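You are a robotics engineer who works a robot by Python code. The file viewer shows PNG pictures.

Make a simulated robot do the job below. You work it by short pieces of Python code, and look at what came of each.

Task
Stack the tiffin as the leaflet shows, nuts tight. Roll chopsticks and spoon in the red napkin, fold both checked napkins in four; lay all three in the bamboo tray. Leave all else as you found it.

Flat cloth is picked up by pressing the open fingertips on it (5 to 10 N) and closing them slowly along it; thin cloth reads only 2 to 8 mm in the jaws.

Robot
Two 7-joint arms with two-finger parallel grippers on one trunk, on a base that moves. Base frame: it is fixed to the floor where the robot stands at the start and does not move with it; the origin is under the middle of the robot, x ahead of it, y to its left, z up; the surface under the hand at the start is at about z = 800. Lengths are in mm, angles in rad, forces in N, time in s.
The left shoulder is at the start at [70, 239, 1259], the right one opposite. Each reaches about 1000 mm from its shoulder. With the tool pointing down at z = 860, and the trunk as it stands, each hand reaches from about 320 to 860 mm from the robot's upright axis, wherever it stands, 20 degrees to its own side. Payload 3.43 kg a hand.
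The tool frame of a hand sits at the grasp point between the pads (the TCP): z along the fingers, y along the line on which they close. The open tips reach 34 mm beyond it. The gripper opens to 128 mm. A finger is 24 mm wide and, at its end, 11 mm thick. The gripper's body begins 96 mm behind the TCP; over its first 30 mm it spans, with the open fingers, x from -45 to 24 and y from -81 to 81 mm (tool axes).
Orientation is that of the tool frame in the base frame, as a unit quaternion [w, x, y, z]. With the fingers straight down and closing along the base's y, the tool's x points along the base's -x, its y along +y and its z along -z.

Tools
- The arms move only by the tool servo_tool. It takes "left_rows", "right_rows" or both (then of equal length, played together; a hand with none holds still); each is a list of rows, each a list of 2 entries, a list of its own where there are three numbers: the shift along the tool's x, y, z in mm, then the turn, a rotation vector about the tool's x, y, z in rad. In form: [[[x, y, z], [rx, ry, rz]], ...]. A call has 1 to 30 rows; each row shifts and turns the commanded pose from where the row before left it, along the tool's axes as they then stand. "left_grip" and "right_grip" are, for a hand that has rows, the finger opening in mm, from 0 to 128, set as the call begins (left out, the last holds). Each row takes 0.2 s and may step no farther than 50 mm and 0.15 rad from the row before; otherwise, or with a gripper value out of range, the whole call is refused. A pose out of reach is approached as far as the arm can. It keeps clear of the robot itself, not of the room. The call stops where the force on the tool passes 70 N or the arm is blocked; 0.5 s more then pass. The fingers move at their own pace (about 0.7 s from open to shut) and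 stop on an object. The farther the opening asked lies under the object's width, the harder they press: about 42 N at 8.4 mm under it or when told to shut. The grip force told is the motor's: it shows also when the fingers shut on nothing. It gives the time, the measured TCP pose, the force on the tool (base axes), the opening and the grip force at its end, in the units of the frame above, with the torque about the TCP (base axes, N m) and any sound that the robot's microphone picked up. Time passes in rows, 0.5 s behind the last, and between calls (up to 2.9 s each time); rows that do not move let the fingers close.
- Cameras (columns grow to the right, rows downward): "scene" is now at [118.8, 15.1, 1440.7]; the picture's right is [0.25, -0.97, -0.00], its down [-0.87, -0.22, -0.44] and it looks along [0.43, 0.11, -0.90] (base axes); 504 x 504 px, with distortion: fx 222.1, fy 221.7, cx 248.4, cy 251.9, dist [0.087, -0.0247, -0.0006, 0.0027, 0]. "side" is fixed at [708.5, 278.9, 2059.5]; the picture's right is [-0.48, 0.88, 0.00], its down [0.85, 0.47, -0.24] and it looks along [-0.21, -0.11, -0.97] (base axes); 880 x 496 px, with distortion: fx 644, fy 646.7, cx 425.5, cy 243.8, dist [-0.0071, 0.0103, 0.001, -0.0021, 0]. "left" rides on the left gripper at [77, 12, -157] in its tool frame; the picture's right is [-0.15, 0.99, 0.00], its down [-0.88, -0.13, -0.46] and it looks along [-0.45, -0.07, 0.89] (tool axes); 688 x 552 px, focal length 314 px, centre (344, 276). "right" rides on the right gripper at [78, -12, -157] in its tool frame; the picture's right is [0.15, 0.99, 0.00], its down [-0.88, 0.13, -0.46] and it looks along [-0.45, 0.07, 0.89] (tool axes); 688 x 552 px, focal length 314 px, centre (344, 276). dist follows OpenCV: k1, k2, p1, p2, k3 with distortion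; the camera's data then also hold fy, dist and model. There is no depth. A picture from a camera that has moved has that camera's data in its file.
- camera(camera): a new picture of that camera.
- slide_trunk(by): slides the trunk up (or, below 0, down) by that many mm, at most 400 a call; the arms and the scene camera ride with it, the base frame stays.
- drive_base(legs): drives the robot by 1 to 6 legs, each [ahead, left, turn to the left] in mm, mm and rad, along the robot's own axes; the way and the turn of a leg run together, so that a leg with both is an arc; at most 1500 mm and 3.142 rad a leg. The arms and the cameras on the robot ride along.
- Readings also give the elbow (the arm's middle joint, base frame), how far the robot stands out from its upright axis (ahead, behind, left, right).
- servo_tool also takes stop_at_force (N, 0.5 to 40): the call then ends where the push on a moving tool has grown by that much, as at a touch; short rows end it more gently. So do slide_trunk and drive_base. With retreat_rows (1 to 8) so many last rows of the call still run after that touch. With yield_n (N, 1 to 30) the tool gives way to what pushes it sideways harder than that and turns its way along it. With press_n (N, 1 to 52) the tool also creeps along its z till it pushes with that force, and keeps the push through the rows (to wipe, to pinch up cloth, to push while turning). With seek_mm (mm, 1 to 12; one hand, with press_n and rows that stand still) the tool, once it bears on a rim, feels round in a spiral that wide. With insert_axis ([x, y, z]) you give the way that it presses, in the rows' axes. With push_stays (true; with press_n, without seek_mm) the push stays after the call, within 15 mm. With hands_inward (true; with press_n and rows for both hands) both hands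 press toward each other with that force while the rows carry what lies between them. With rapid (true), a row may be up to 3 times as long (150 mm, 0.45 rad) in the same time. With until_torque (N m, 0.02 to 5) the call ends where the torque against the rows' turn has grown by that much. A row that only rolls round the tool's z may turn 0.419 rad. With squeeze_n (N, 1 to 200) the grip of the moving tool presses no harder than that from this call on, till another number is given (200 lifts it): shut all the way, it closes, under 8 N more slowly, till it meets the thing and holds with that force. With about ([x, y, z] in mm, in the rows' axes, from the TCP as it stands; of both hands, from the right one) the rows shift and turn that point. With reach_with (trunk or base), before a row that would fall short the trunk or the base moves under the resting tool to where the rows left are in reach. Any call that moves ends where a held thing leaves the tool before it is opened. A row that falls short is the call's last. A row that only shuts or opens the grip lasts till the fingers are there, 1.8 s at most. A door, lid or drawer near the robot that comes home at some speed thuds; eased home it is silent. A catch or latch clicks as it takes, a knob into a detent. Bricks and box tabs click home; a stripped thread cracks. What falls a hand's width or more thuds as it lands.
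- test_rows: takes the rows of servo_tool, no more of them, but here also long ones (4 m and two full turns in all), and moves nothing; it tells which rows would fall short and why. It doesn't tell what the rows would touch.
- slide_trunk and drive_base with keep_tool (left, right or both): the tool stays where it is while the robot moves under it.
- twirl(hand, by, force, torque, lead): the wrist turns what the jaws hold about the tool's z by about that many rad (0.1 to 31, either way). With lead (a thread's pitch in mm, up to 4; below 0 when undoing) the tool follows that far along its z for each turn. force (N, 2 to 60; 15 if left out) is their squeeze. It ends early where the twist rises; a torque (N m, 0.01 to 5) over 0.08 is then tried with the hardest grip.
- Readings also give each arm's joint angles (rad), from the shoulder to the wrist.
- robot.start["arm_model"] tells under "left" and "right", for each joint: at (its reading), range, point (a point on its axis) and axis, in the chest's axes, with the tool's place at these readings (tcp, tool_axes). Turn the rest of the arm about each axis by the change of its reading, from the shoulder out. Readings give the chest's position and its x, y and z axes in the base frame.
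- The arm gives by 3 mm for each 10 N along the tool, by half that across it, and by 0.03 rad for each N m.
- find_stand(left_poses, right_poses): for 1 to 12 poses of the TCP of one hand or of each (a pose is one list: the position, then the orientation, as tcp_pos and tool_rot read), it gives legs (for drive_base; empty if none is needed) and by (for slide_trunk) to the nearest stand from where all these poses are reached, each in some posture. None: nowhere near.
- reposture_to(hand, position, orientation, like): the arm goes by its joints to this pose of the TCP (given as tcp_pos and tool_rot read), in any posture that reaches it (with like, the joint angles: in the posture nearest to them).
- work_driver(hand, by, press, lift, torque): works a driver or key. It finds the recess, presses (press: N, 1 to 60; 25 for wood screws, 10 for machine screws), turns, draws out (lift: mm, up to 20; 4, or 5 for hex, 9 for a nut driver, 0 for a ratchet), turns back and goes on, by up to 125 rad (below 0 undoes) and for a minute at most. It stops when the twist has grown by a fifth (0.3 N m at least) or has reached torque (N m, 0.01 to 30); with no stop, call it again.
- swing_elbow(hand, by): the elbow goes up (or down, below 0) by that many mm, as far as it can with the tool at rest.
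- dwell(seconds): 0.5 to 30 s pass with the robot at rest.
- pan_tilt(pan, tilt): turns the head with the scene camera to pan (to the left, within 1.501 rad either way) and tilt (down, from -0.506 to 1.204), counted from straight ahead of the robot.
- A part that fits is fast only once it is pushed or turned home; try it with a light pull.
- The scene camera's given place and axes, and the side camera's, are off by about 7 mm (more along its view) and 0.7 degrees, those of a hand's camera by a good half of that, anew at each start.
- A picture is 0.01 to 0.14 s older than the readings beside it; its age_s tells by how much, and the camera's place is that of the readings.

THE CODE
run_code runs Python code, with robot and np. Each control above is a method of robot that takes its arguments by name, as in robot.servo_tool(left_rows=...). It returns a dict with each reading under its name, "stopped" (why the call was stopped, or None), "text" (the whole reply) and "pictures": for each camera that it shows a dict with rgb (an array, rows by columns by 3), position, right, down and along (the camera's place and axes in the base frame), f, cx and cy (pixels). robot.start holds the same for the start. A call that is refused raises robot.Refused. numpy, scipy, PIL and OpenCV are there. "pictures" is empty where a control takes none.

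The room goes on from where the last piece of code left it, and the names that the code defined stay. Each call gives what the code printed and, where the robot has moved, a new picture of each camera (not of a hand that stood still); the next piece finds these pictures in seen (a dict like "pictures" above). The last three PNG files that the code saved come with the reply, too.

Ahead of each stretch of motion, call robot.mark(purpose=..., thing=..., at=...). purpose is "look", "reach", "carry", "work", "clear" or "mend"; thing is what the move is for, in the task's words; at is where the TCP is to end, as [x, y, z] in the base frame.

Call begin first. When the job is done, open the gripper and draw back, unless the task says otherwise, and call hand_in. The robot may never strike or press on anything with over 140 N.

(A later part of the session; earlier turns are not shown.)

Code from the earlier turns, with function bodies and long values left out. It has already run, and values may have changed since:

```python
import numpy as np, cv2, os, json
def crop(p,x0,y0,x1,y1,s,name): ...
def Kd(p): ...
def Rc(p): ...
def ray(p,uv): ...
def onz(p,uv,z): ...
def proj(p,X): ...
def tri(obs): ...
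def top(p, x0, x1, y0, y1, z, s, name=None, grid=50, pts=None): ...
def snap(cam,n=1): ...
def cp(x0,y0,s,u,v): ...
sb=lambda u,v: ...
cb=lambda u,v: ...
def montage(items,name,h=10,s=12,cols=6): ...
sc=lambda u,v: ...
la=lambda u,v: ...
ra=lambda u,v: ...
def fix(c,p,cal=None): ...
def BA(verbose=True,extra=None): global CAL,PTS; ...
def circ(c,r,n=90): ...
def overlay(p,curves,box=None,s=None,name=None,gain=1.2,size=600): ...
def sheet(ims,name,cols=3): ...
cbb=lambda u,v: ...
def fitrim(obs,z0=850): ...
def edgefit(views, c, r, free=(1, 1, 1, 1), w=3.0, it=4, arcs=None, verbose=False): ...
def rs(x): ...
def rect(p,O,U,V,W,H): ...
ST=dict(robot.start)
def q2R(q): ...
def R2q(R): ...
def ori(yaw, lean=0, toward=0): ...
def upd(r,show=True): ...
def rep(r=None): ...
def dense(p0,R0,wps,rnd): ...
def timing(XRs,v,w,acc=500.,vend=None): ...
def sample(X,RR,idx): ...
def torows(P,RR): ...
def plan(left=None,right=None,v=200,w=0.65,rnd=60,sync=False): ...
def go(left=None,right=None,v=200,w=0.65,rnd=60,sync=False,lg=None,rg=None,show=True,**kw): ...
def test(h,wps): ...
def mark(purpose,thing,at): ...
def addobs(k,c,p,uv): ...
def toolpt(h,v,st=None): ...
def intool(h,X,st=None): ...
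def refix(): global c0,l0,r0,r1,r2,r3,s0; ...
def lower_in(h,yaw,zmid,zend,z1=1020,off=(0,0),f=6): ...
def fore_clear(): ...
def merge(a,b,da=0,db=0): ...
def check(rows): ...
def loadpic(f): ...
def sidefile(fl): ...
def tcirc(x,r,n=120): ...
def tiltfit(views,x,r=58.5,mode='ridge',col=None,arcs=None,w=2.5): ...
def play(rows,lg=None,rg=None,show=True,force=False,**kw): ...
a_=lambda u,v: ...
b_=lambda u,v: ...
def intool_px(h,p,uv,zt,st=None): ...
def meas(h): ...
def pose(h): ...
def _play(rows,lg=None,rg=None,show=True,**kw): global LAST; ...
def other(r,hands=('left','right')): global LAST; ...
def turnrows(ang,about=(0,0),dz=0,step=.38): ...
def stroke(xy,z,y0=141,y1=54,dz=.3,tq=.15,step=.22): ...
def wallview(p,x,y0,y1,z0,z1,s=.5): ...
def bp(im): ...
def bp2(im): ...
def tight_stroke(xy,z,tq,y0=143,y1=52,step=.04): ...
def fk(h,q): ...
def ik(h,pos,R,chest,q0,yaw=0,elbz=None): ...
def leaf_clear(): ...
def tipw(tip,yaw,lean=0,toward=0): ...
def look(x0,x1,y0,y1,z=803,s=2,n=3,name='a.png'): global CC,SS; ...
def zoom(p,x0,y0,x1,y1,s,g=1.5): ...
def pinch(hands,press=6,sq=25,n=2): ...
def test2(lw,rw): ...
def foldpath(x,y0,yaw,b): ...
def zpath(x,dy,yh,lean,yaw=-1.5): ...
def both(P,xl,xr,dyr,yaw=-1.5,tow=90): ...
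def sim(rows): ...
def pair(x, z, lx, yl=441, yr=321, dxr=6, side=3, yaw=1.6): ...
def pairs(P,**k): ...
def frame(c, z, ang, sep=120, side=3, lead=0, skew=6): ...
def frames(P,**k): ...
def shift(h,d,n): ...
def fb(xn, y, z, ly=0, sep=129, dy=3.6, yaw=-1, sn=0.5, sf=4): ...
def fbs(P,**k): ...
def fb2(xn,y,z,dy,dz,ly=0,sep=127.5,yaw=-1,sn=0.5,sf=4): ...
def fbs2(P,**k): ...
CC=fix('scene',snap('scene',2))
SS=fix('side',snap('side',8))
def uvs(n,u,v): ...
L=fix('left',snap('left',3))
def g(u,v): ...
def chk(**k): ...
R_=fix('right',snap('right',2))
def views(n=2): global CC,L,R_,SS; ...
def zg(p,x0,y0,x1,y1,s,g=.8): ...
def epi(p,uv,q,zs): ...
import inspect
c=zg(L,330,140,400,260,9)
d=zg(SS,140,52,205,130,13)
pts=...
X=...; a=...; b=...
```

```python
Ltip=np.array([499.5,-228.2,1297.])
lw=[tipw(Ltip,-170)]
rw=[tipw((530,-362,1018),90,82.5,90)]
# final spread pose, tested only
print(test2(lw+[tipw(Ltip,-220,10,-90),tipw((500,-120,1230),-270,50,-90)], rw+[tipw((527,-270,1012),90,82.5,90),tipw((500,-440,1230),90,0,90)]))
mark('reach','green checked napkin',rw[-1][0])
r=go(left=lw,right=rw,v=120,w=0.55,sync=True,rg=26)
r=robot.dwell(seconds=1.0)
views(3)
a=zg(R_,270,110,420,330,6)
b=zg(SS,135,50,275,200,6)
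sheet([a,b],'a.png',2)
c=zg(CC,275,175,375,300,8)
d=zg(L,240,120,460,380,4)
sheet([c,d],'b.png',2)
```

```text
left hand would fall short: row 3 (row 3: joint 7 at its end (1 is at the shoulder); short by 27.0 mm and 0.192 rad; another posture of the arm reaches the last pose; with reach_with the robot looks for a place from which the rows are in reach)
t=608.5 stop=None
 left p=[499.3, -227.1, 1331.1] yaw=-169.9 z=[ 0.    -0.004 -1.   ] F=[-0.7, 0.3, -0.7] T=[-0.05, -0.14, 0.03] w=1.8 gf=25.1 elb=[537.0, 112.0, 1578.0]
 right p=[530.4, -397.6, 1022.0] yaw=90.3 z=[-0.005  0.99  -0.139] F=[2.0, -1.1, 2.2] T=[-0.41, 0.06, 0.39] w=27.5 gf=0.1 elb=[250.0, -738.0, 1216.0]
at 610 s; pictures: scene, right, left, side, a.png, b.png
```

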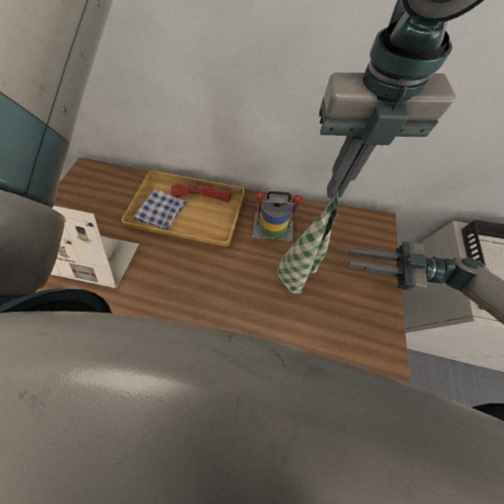

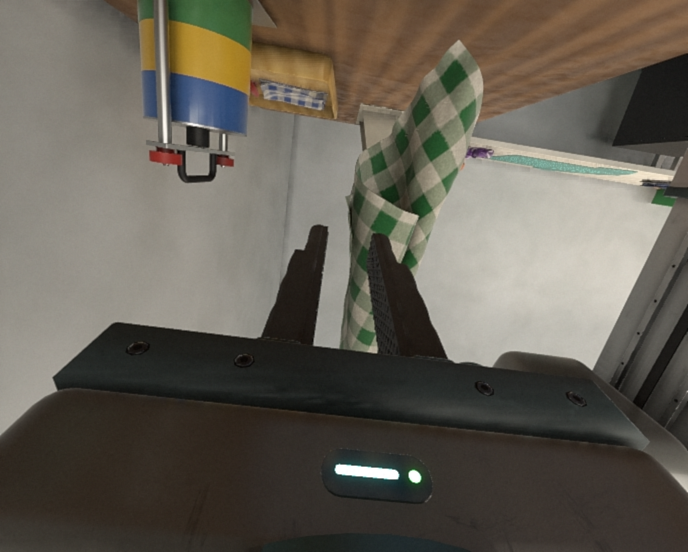

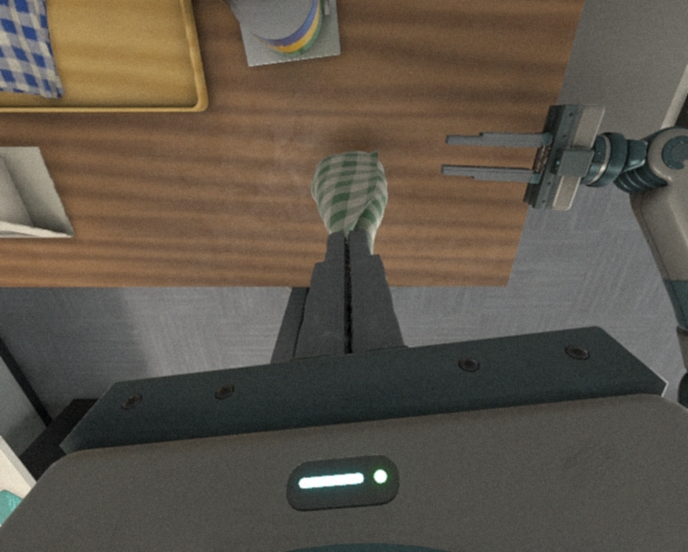

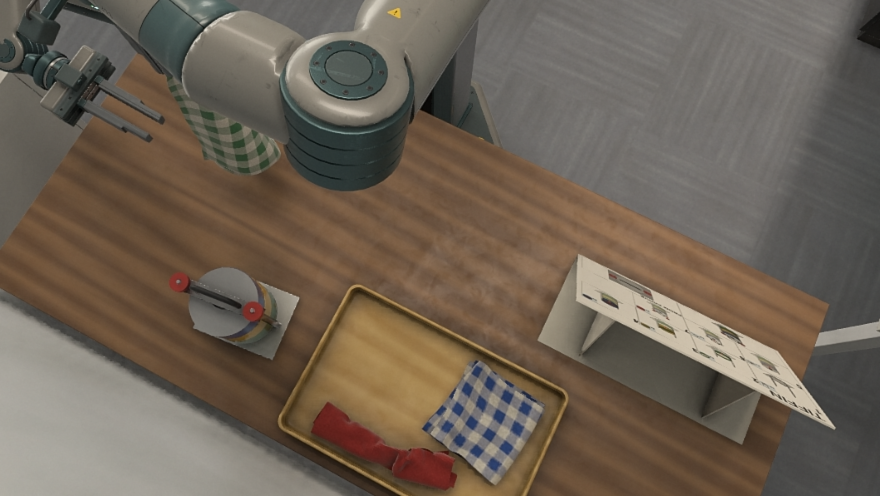

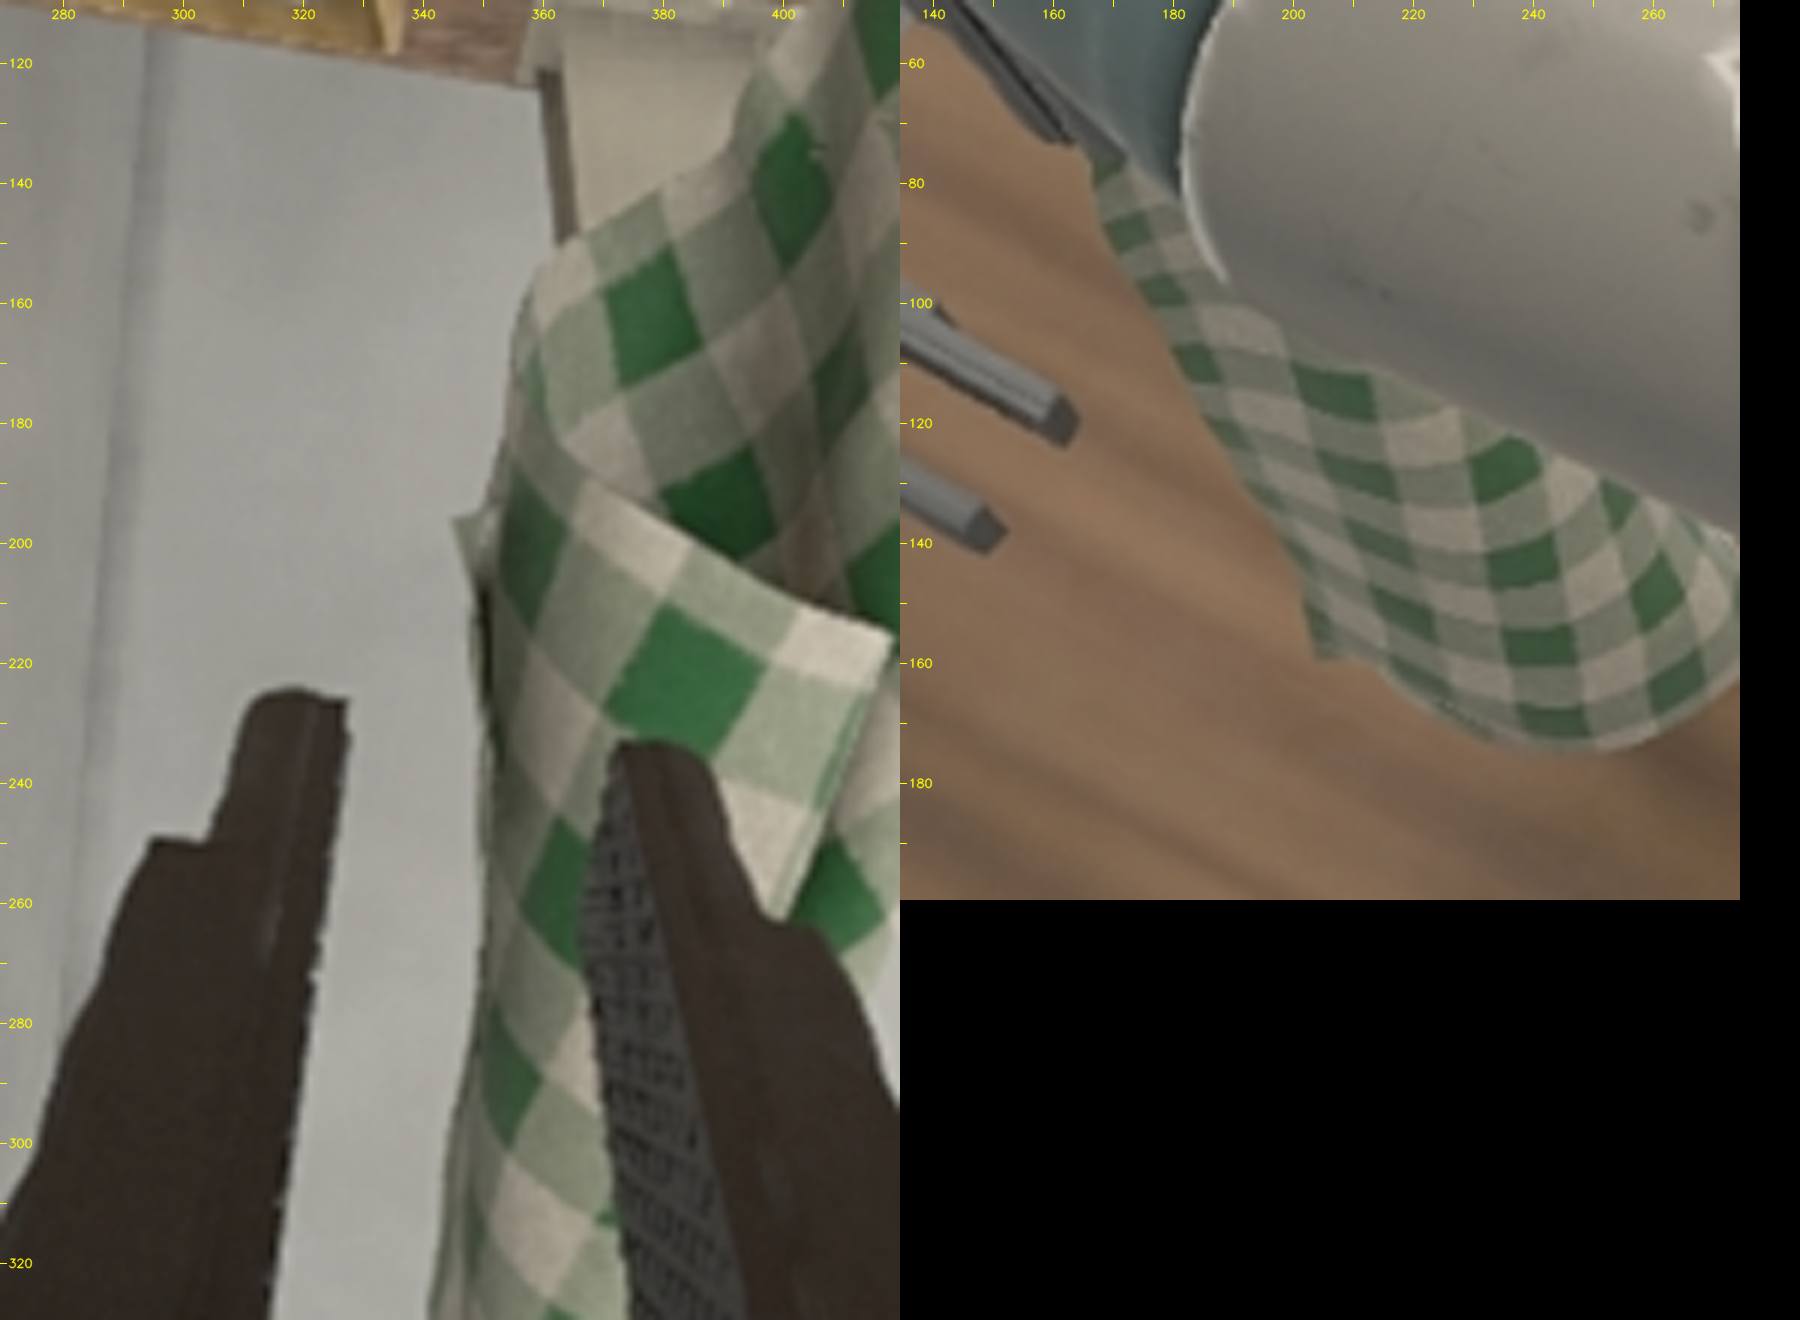

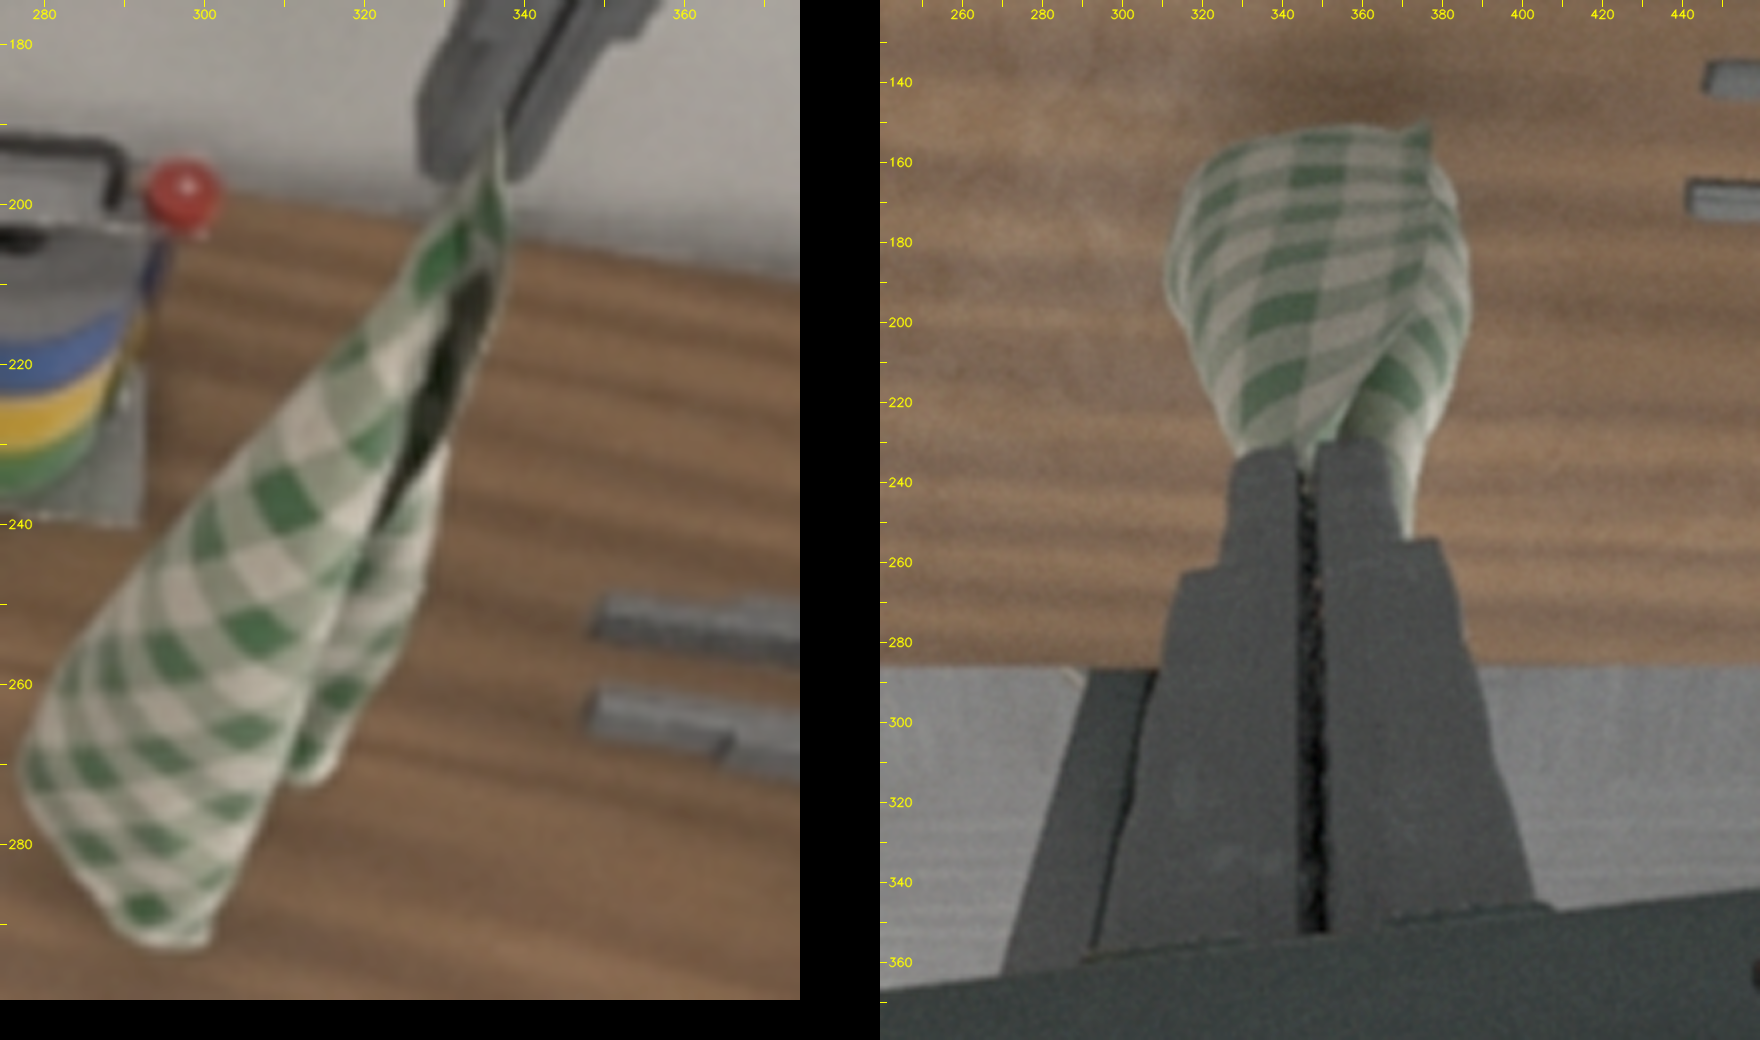

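```python
def ray(p,uv):
    a=onz(p,uv,p['position'][2]+100.);d=a-p['position'];d/=np.linalg.norm(d)
    if d@np.array(p['along'])<0:d=-d
    return d
def epi(pa,uv,pb,rs):
    d=ray(pa,uv)
    for s in rs:
        X=pa['position']+d*s;print('  ',s,X.round(0),np.round(proj(pb,X),1))
for nm,uv in(('B',(418,216)),('gB',(383,223.5)),('gB2',(362,257)),('C4',(459,41)),('gm',(409,258))):
    print(nm);epi(R_,uv,CC,(270,285,300,315,330,345,360))
print('A',tri([(R_,(345,195.5)),(SS,(203.5,159.3)),(L,(377,149))]))
a=zg(R_,335,30,495,330,4.5) if False else zg(R_,335,30,495,330,4)
c=zg(CC,290,225,340,297,16)
sheet([a,c],'a.png',2)
```

```text
B
Traceback (most recent call last):
  File "code152", line 2, in ray
    a=onz(p,uv,p['position'][2]+100.);d=a-p['position'];d/=np.linalg.norm(d)
  File "code2", line 14, in onz
    r=ray(p,uv); o=np.array(p['position'],float)
  File "code152", line 2, in ray
    a=onz(p,uv,p['position'][2]+100.);d=a-p['position'];d/=np.linalg.norm(d)
  File "code2", line 14, in onz
    r=ray(p,uv); o=np.array(p['position'],float)
RecursionError: maximum recursion depth exceeded
at 610 s; pictures: none, as the robot has not moved
```

```python
def ray(p,uv):
    K,d=Kd(p)
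    n=cv2.undistortPointsIter(np.array(uv,float).reshape(-1,1,2),K,d,None,None,(cv2.TERM_CRITERIA_COUNT|cv2.TERM_CRITERIA_EPS,100,1e-9)).reshape(-1,2)
    r=np.c_[n,np.ones(len(n))]@Rc(p)
    return r/np.linalg.norm(r,axis=1,keepdims=True)
def epil(pa,uv,pb,rs):
    d=ray(pa,uv)[0]
    for s in rs:
        X=pa['position']+d*s;print('  ',s,X.round(0),np.round(proj(pb,X),1))
for nm,uv in(('B',(418,216)),('gB',(383,223.5)),('gB2',(362,257)),('C4',(459,41)),('gm',(409,258))):
    print(nm);epil(R_,uv,CC,(285,300,315,330,345,360))
print('A',tri([(R_,(345,195.5)),(SS,(203.5,159.3)),(L,(377,149))]))
a=zg(R_,335,30,495,330,4)
c=zg(CC,290,225,340,297,16)
sheet([a,c],'a.png',2)
```

```text
B
   285 [ 470. -293.  999.] [320.1 272.3]
   300 [ 466. -279. 1001.] [315.2 272.2]
   315 [ 462. -265. 1002.] [310.2 272.1]
   330 [ 458. -250. 1004.] [305.3 272. ]
   345 [ 454. -236. 1006.] [300.3 271.9]
   360 [ 450. -222. 1007.] [295.4 271.8]
gB
   285 [ 498. -289. 1011.] [320.6 262. ]
   300 [ 495. -274. 1013.] [315.7 261.3]
   315 [ 493. -259. 1015.] [310.8 260.7]
   330 [ 490. -245. 1017.] [305.9 260. ]
   345 [ 488. -230. 1020.] [301.  259.4]
   360 [ 485. -215. 1022.] [296.1 258.7]
gB2
   285 [ 512. -293. 1042.] [326.1 253.7]
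   300 [ 510. -279. 1046.] [321.3 252.5]
   315 [ 508. -264. 1050.] [316.5 251.4]
   330 [ 506. -250. 1054.] [311.7 250.2]
   345 [ 505. -236. 1058.] [306.8 249. ]
   360 [ 503. -221. 1062.] [301.9 247.8]
C4
   285 [ 473. -307.  875.] [313.8 285.2]
   300 [ 469. -293.  870.] [309.3 285.7]
   315 [ 465. -280.  865.] [304.9 286.2]
   330 [ 461. -266.  860.] [300.5 286.7]
   345 [ 457. -253.  855.] [296.2 287.2]
   360 [ 454. -239.  850.] [292.  287.7]
gm
   285 [ 471. -300. 1036.] [326.3 267.8]
   300 [ 467. -286. 1039.] [321.4 267.4]
   315 [ 463. -272. 1043.] [316.5 267. ]
   330 [ 459. -258. 1046.] [311.6 266.6]
   345 [ 455. -244. 1050.] [306.6 266.3]
   360 [ 451. -230. 1053.] [301.6 265.9]
A (array([ 534.53611108, -272.33369676,  992.64924873]), [0.4, 1.3, 1.3])
at 610 s; pictures: a.png
```

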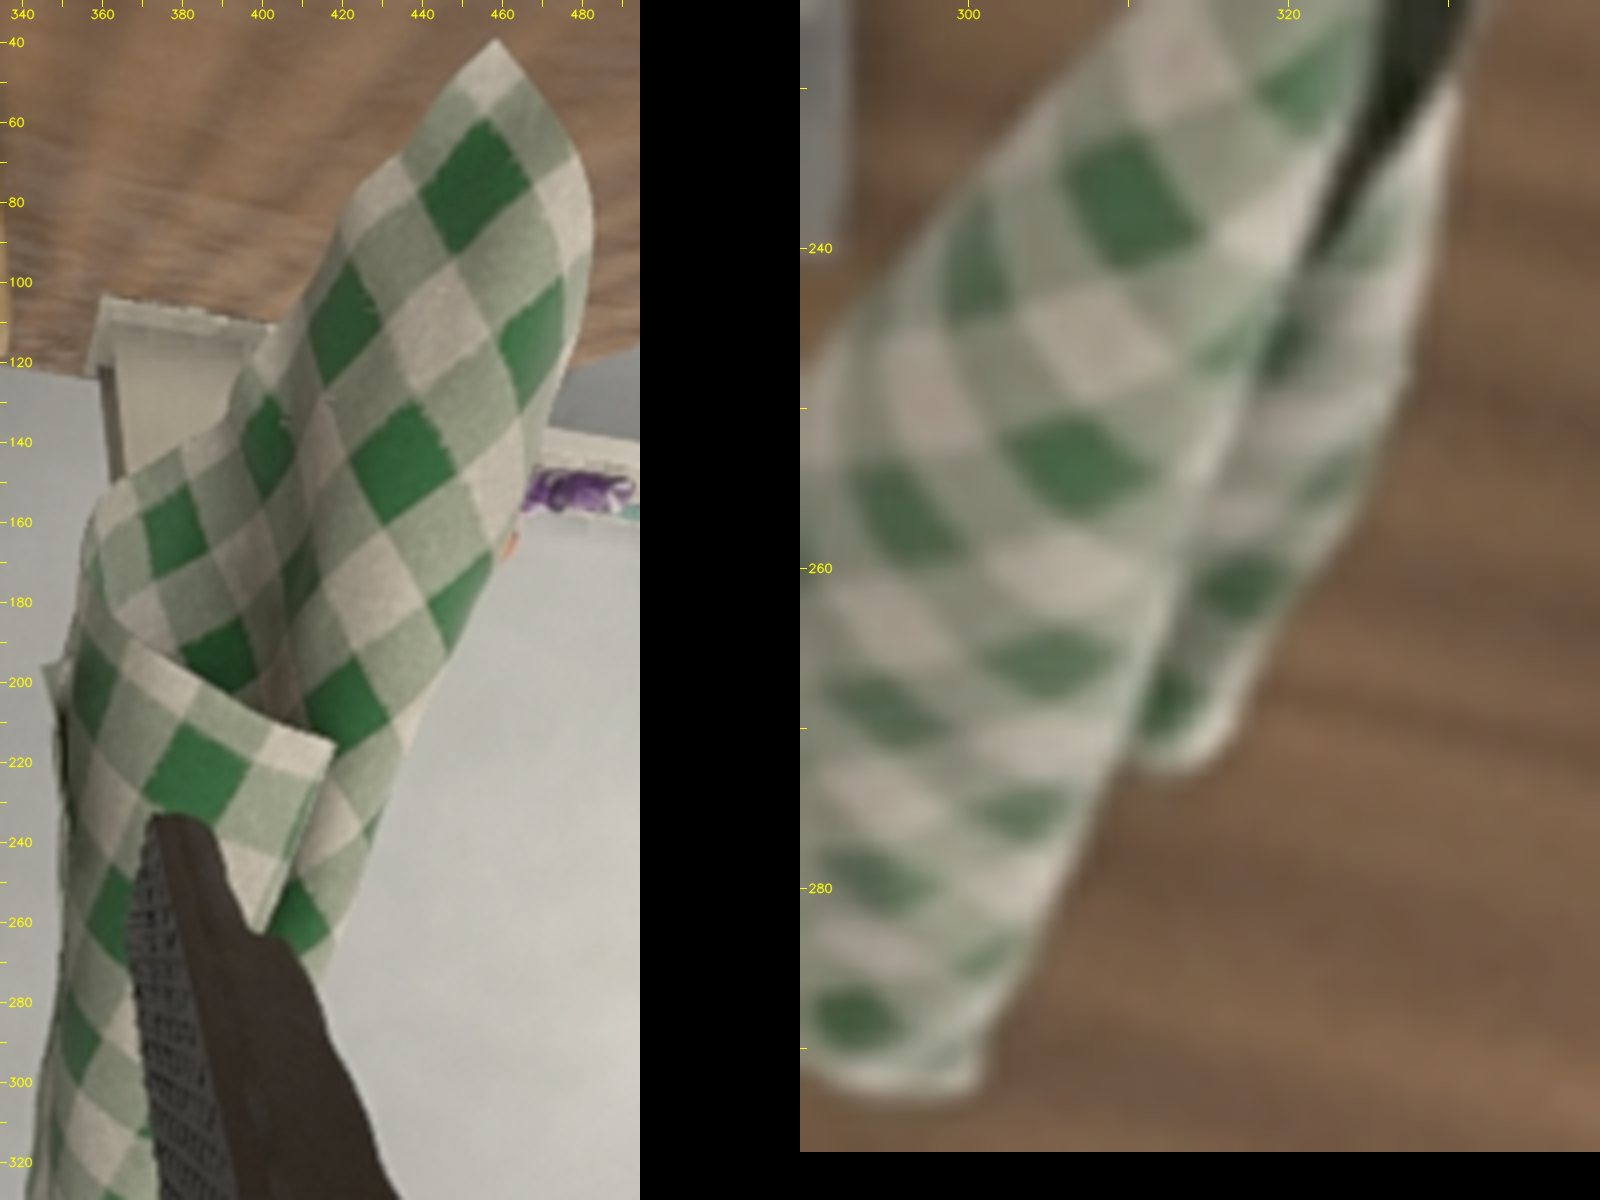

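```python
A=np.array([534.5,-272.3,992.6])
hd=82;ln=86
Rr=ori(hd,ln,hd);d=Rr.apply([0,0,1]);nout=-Rr.apply([0,1,0]);up=-Rr.apply([1,0,0])
print(d,nout,up)
tip=A-13*d+6*nout+4*up
rw=[tipw(tip,hd,ln,hd)]
mark('reach','green checked napkin',rw[-1][0])
r=go(right=rw,v=90,w=0.4,rg=18)
r=robot.dwell(seconds=0.5)
views(3)
a=zg(R_,290,150,420,290,7)
b=zg(L,340,120,430,200,10)
sheet([a,b],'a.png',2)
c=zg(SS,175,125,235,180,14)
c.save('b.png') if hasattr(c,'save') else sheet([c],'b.png',1)
```

```text
[ 0.13883408  0.98785583 -0.06975647] [ 9.90268069e-01 -1.39173101e-01 -5.55111512e-17] [0.00970822 0.06907761 0.99756405]
t=611.2 stop=None
 right p=[534.1, -320.5, 1000.6] yaw=82.3 z=[ 0.133  0.988 -0.072] F=[1.8, -1.3, 1.6] T=[-0.3, 0.07, 0.37] w=18.5 gf=0.0 elb=[217.0, -690.0, 1147.0]
at 613 s; pictures: scene, right, side, a.png, b.png
```

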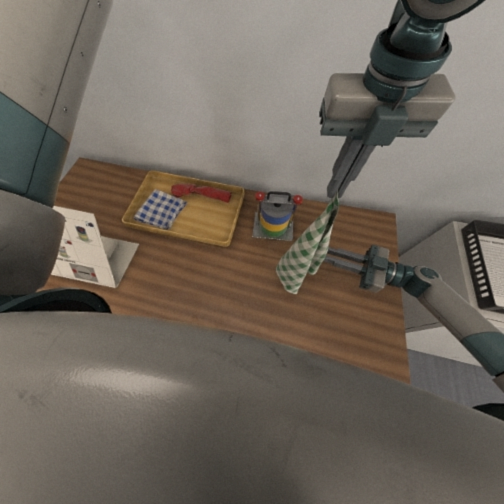

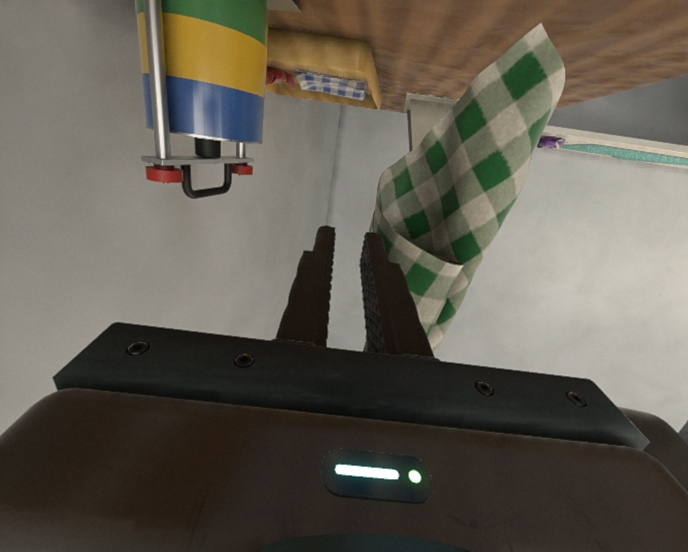

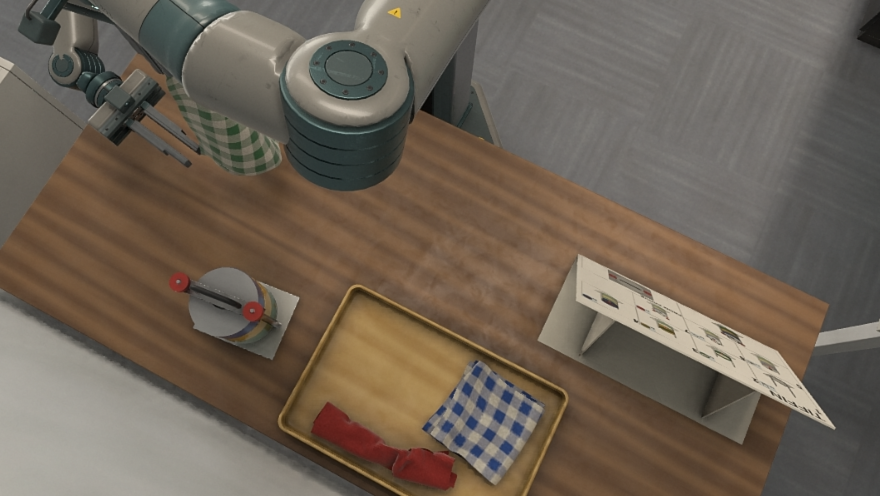

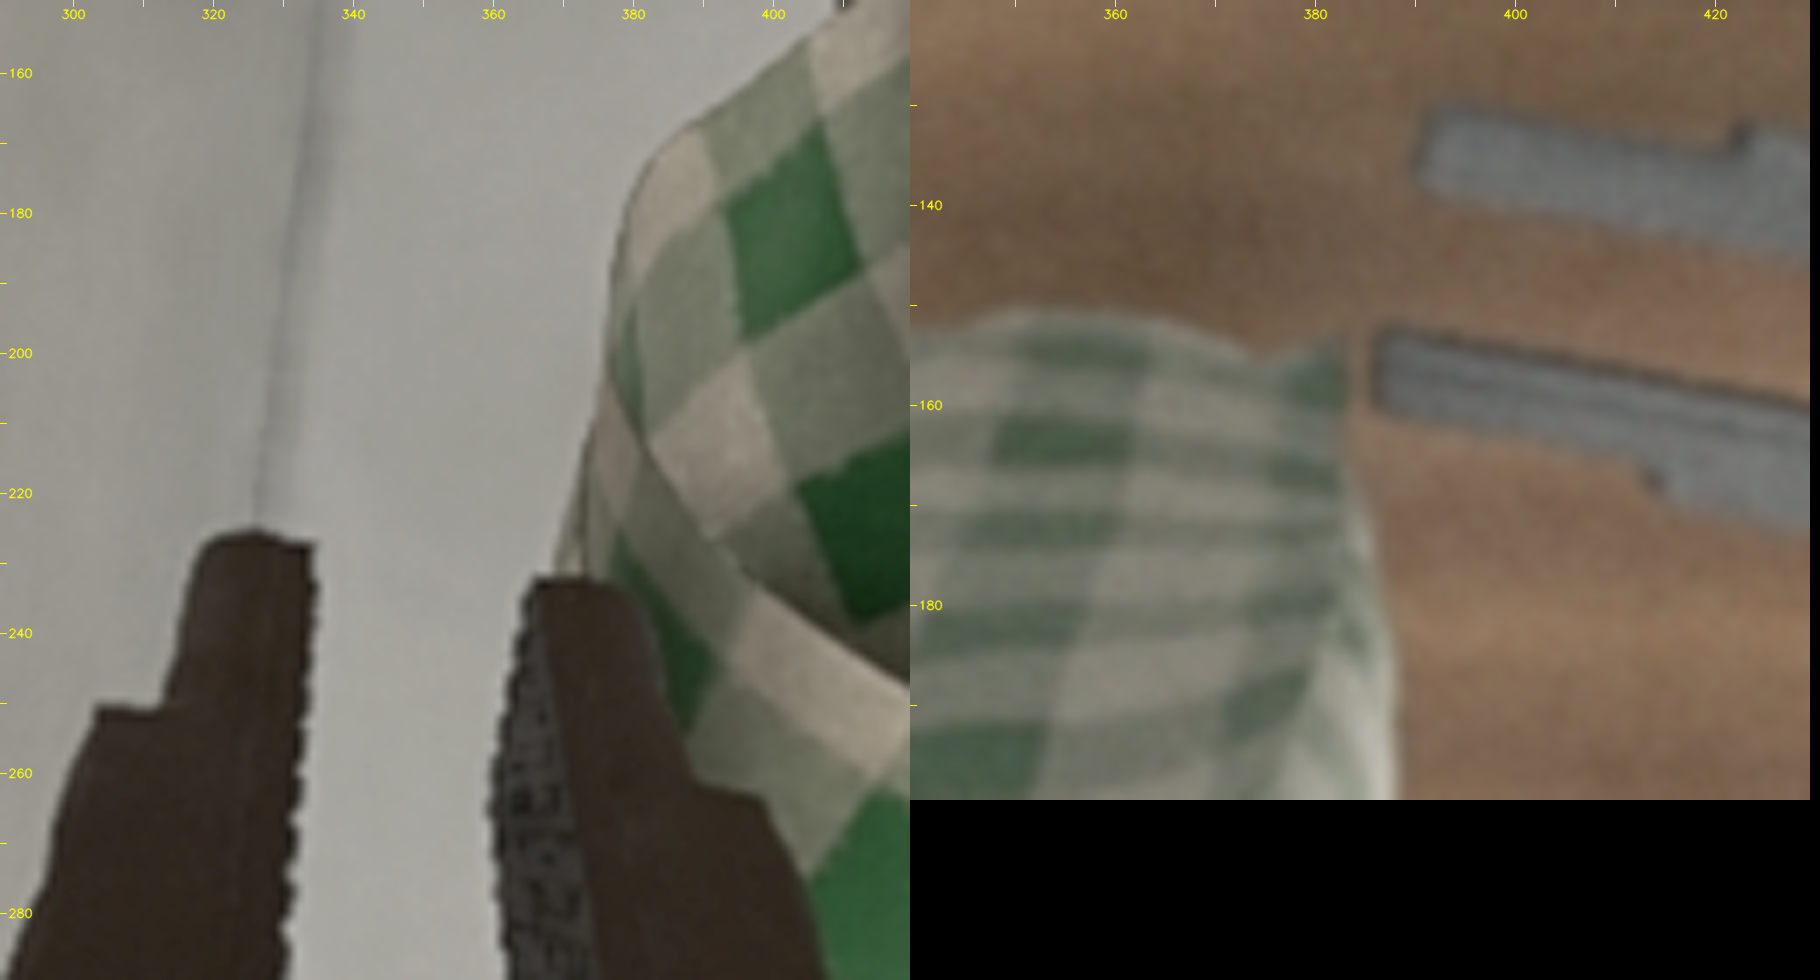

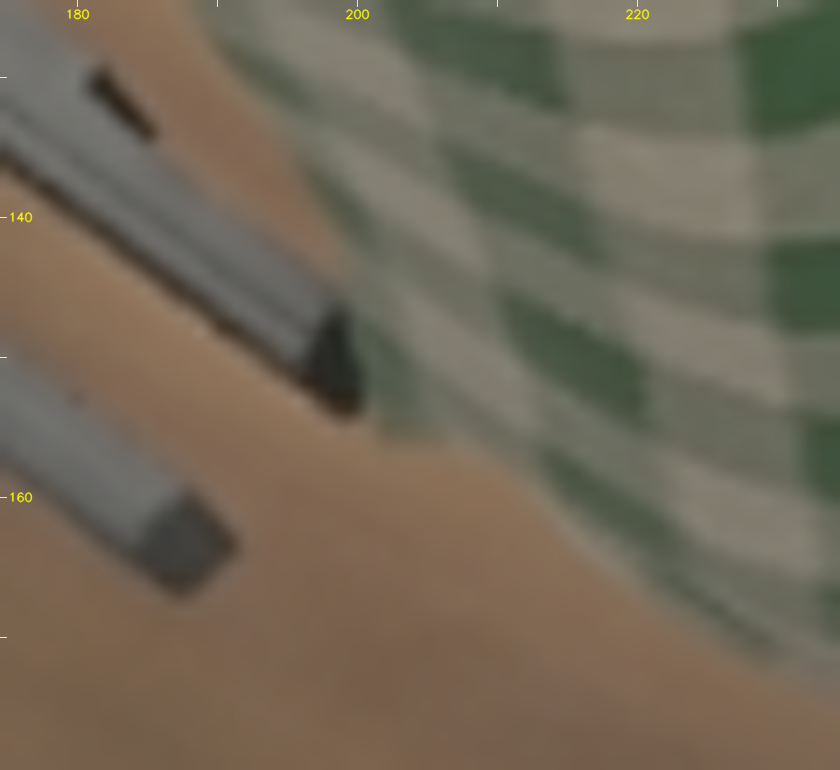

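```python
L0,S0,R0=L,SS,R_
print('A',tri([(SS,(201.5,156.2)),(L,(383,152.5))]))
for nm,v in(('in top',(-12,9.2,34)),('in bot',(12,9.2,34)),('back top',(-12,20,34)),('out top',(-12,-9.2,34))):
    X=toolpt('right',v);print(nm,X.round(1),proj(L,X).round(1),proj(SS,X).round(1),proj(R_,X).round(1))
r=robot.dwell(seconds=0.7)
views(3)
sheet([zg(L0,355,135,405,185,9),zg(L,355,135,405,185,9),zg(R0,350,160,420,250,6),zg(R_,350,160,420,250,6)],'a.png',4)
```

```text
A (array([ 529.21483021, -283.77112801,  980.71088434]), [0.5, 0.5])
in top [ 529.7 -284.8 1010.1] [385.9 154.8] [194.9 150. ] [359.8 265.6]
in bot [ 529.4 -286.5  986.2] [385.2 153.2] [198.9 154.6] [366.2 232.4]
back top [ 519.  -283.4 1010.2] [384.3 162.6] [199.  145.3] [375.4 267.8]
out top [ 547.9 -287.3 1010.1] [388.8 141. ] [187.8 158.1] [333.  261.9]
at 614 s; pictures: scene, side, a.png
```

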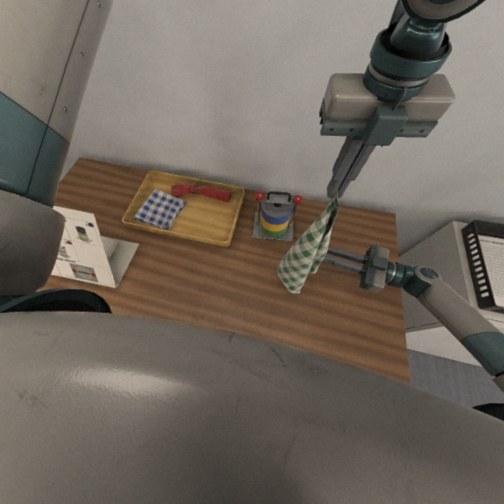

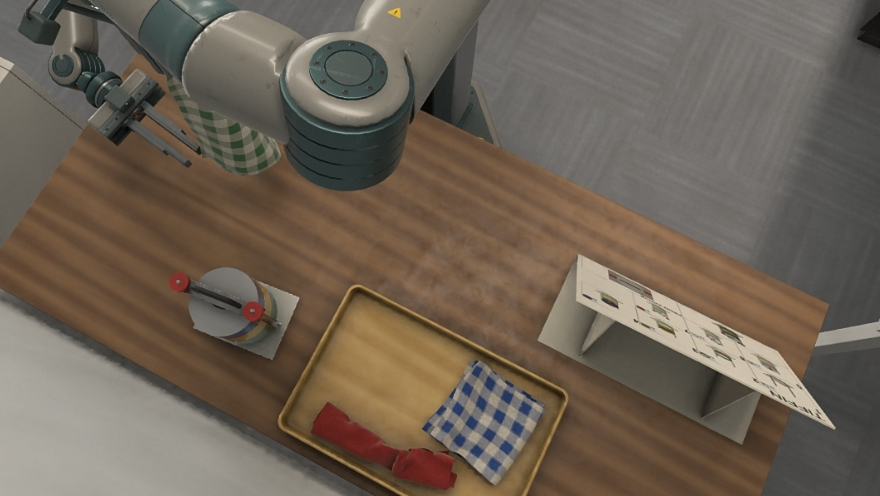

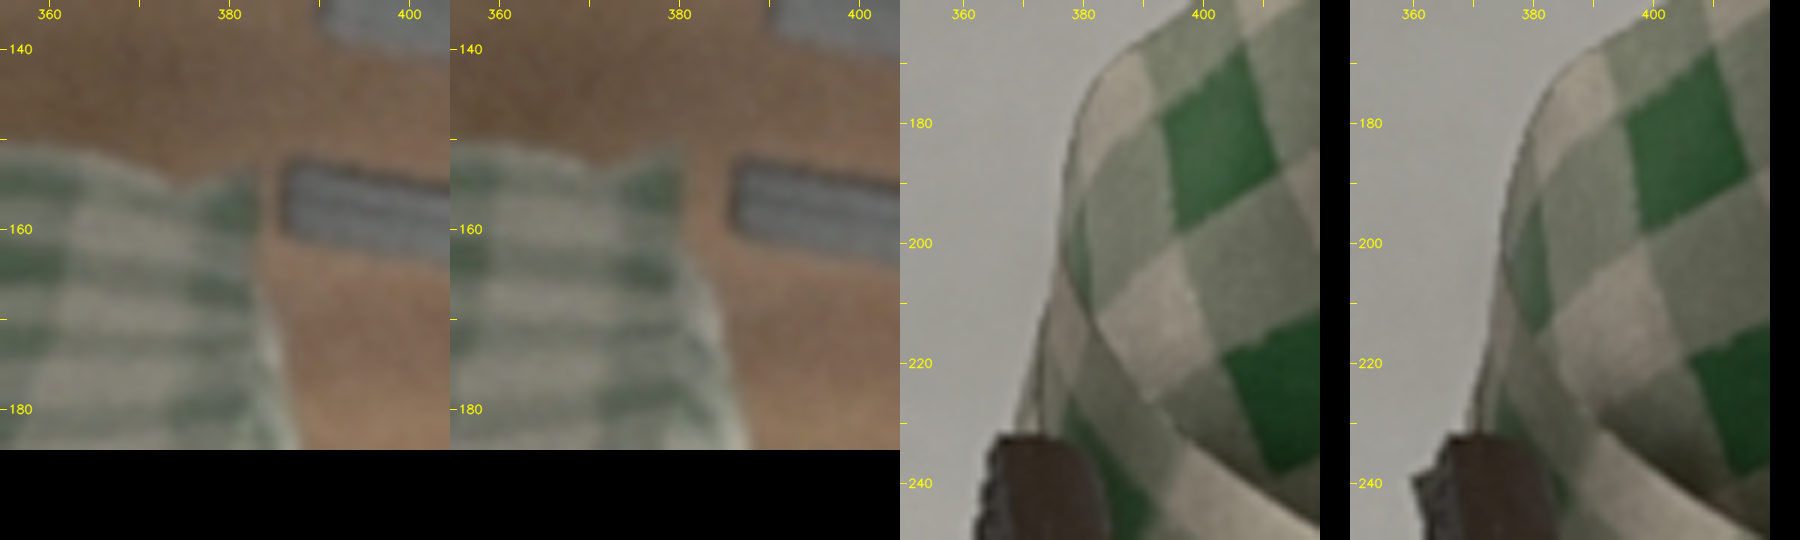

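```python
ims=[];ims2=[]
for t in (3.0,0.5,0.5):
    r=robot.dwell(seconds=t)
    views(2)
    ims.append(zg(L,360,135,400,175,10));ims2.append(zg(R_,350,215,390,275,10))
sheet(ims+ims2,'a.png',3)
```

```text
at 618 s; pictures: scene, side, a.png
```

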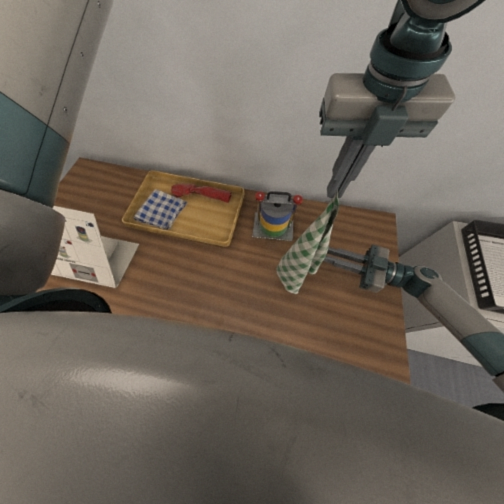

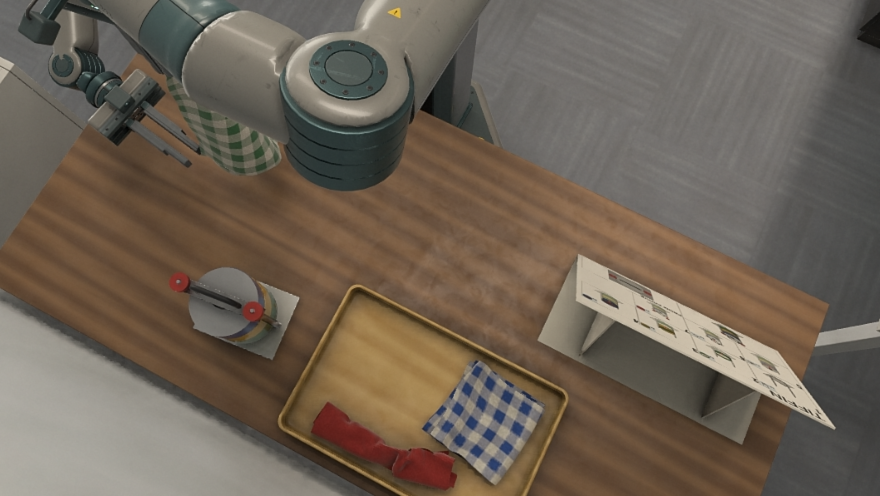

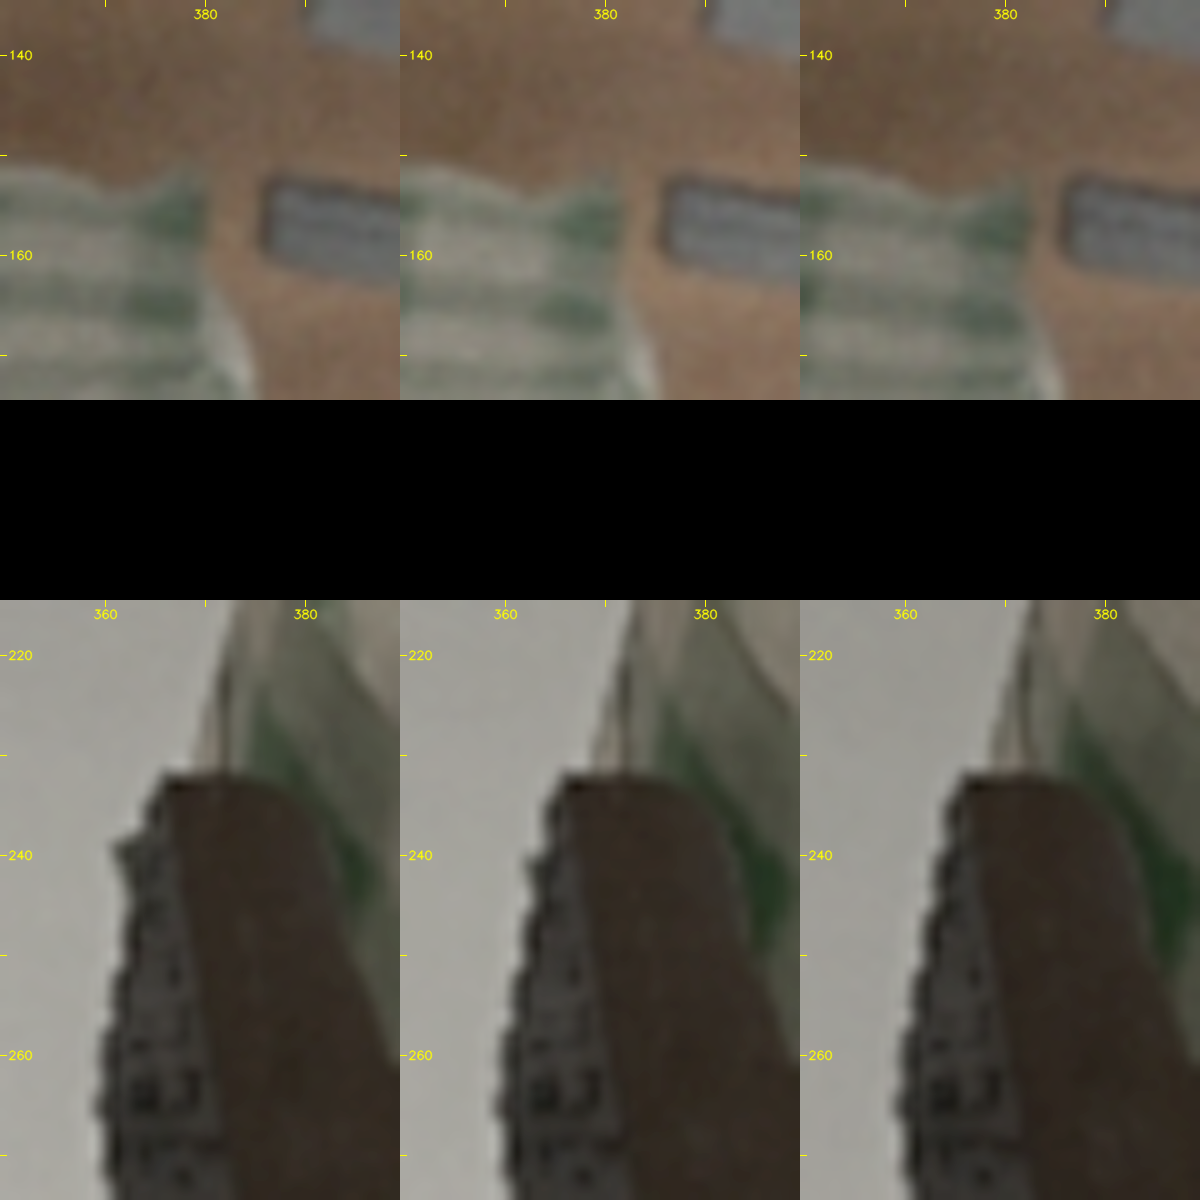

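```python
mark('reach','green checked napkin',toolpt('right',(3,5,22)))
r=play({'right':[[[3,5.5,1],[0,0,0]],[[0,0.5,7],[0,0,0]],[[0,0,8],[0,0,0]],[[0,-1,6],[0,0,0]]]})
views(3)
a=zg(R_,310,170,420,300,7)
b=zg(L,340,120,420,200,11)
sheet([a,b],'a.png',2)
c=zg(SS,175,125,235,180,14)
sheet([c],'b.png',1)
```

```text
t=619.3 stop=None
 right p=[532.1, -298.2, 995.5] yaw=82.2 z=[ 0.134  0.988 -0.073] F=[2.3, -1.0, 1.8] T=[-0.36, 0.07, 0.46] w=18.5 gf=0.1 elb=[219.0, -679.0, 1137.0]
at 620 s; pictures: scene, right, side, a.png, b.png
```

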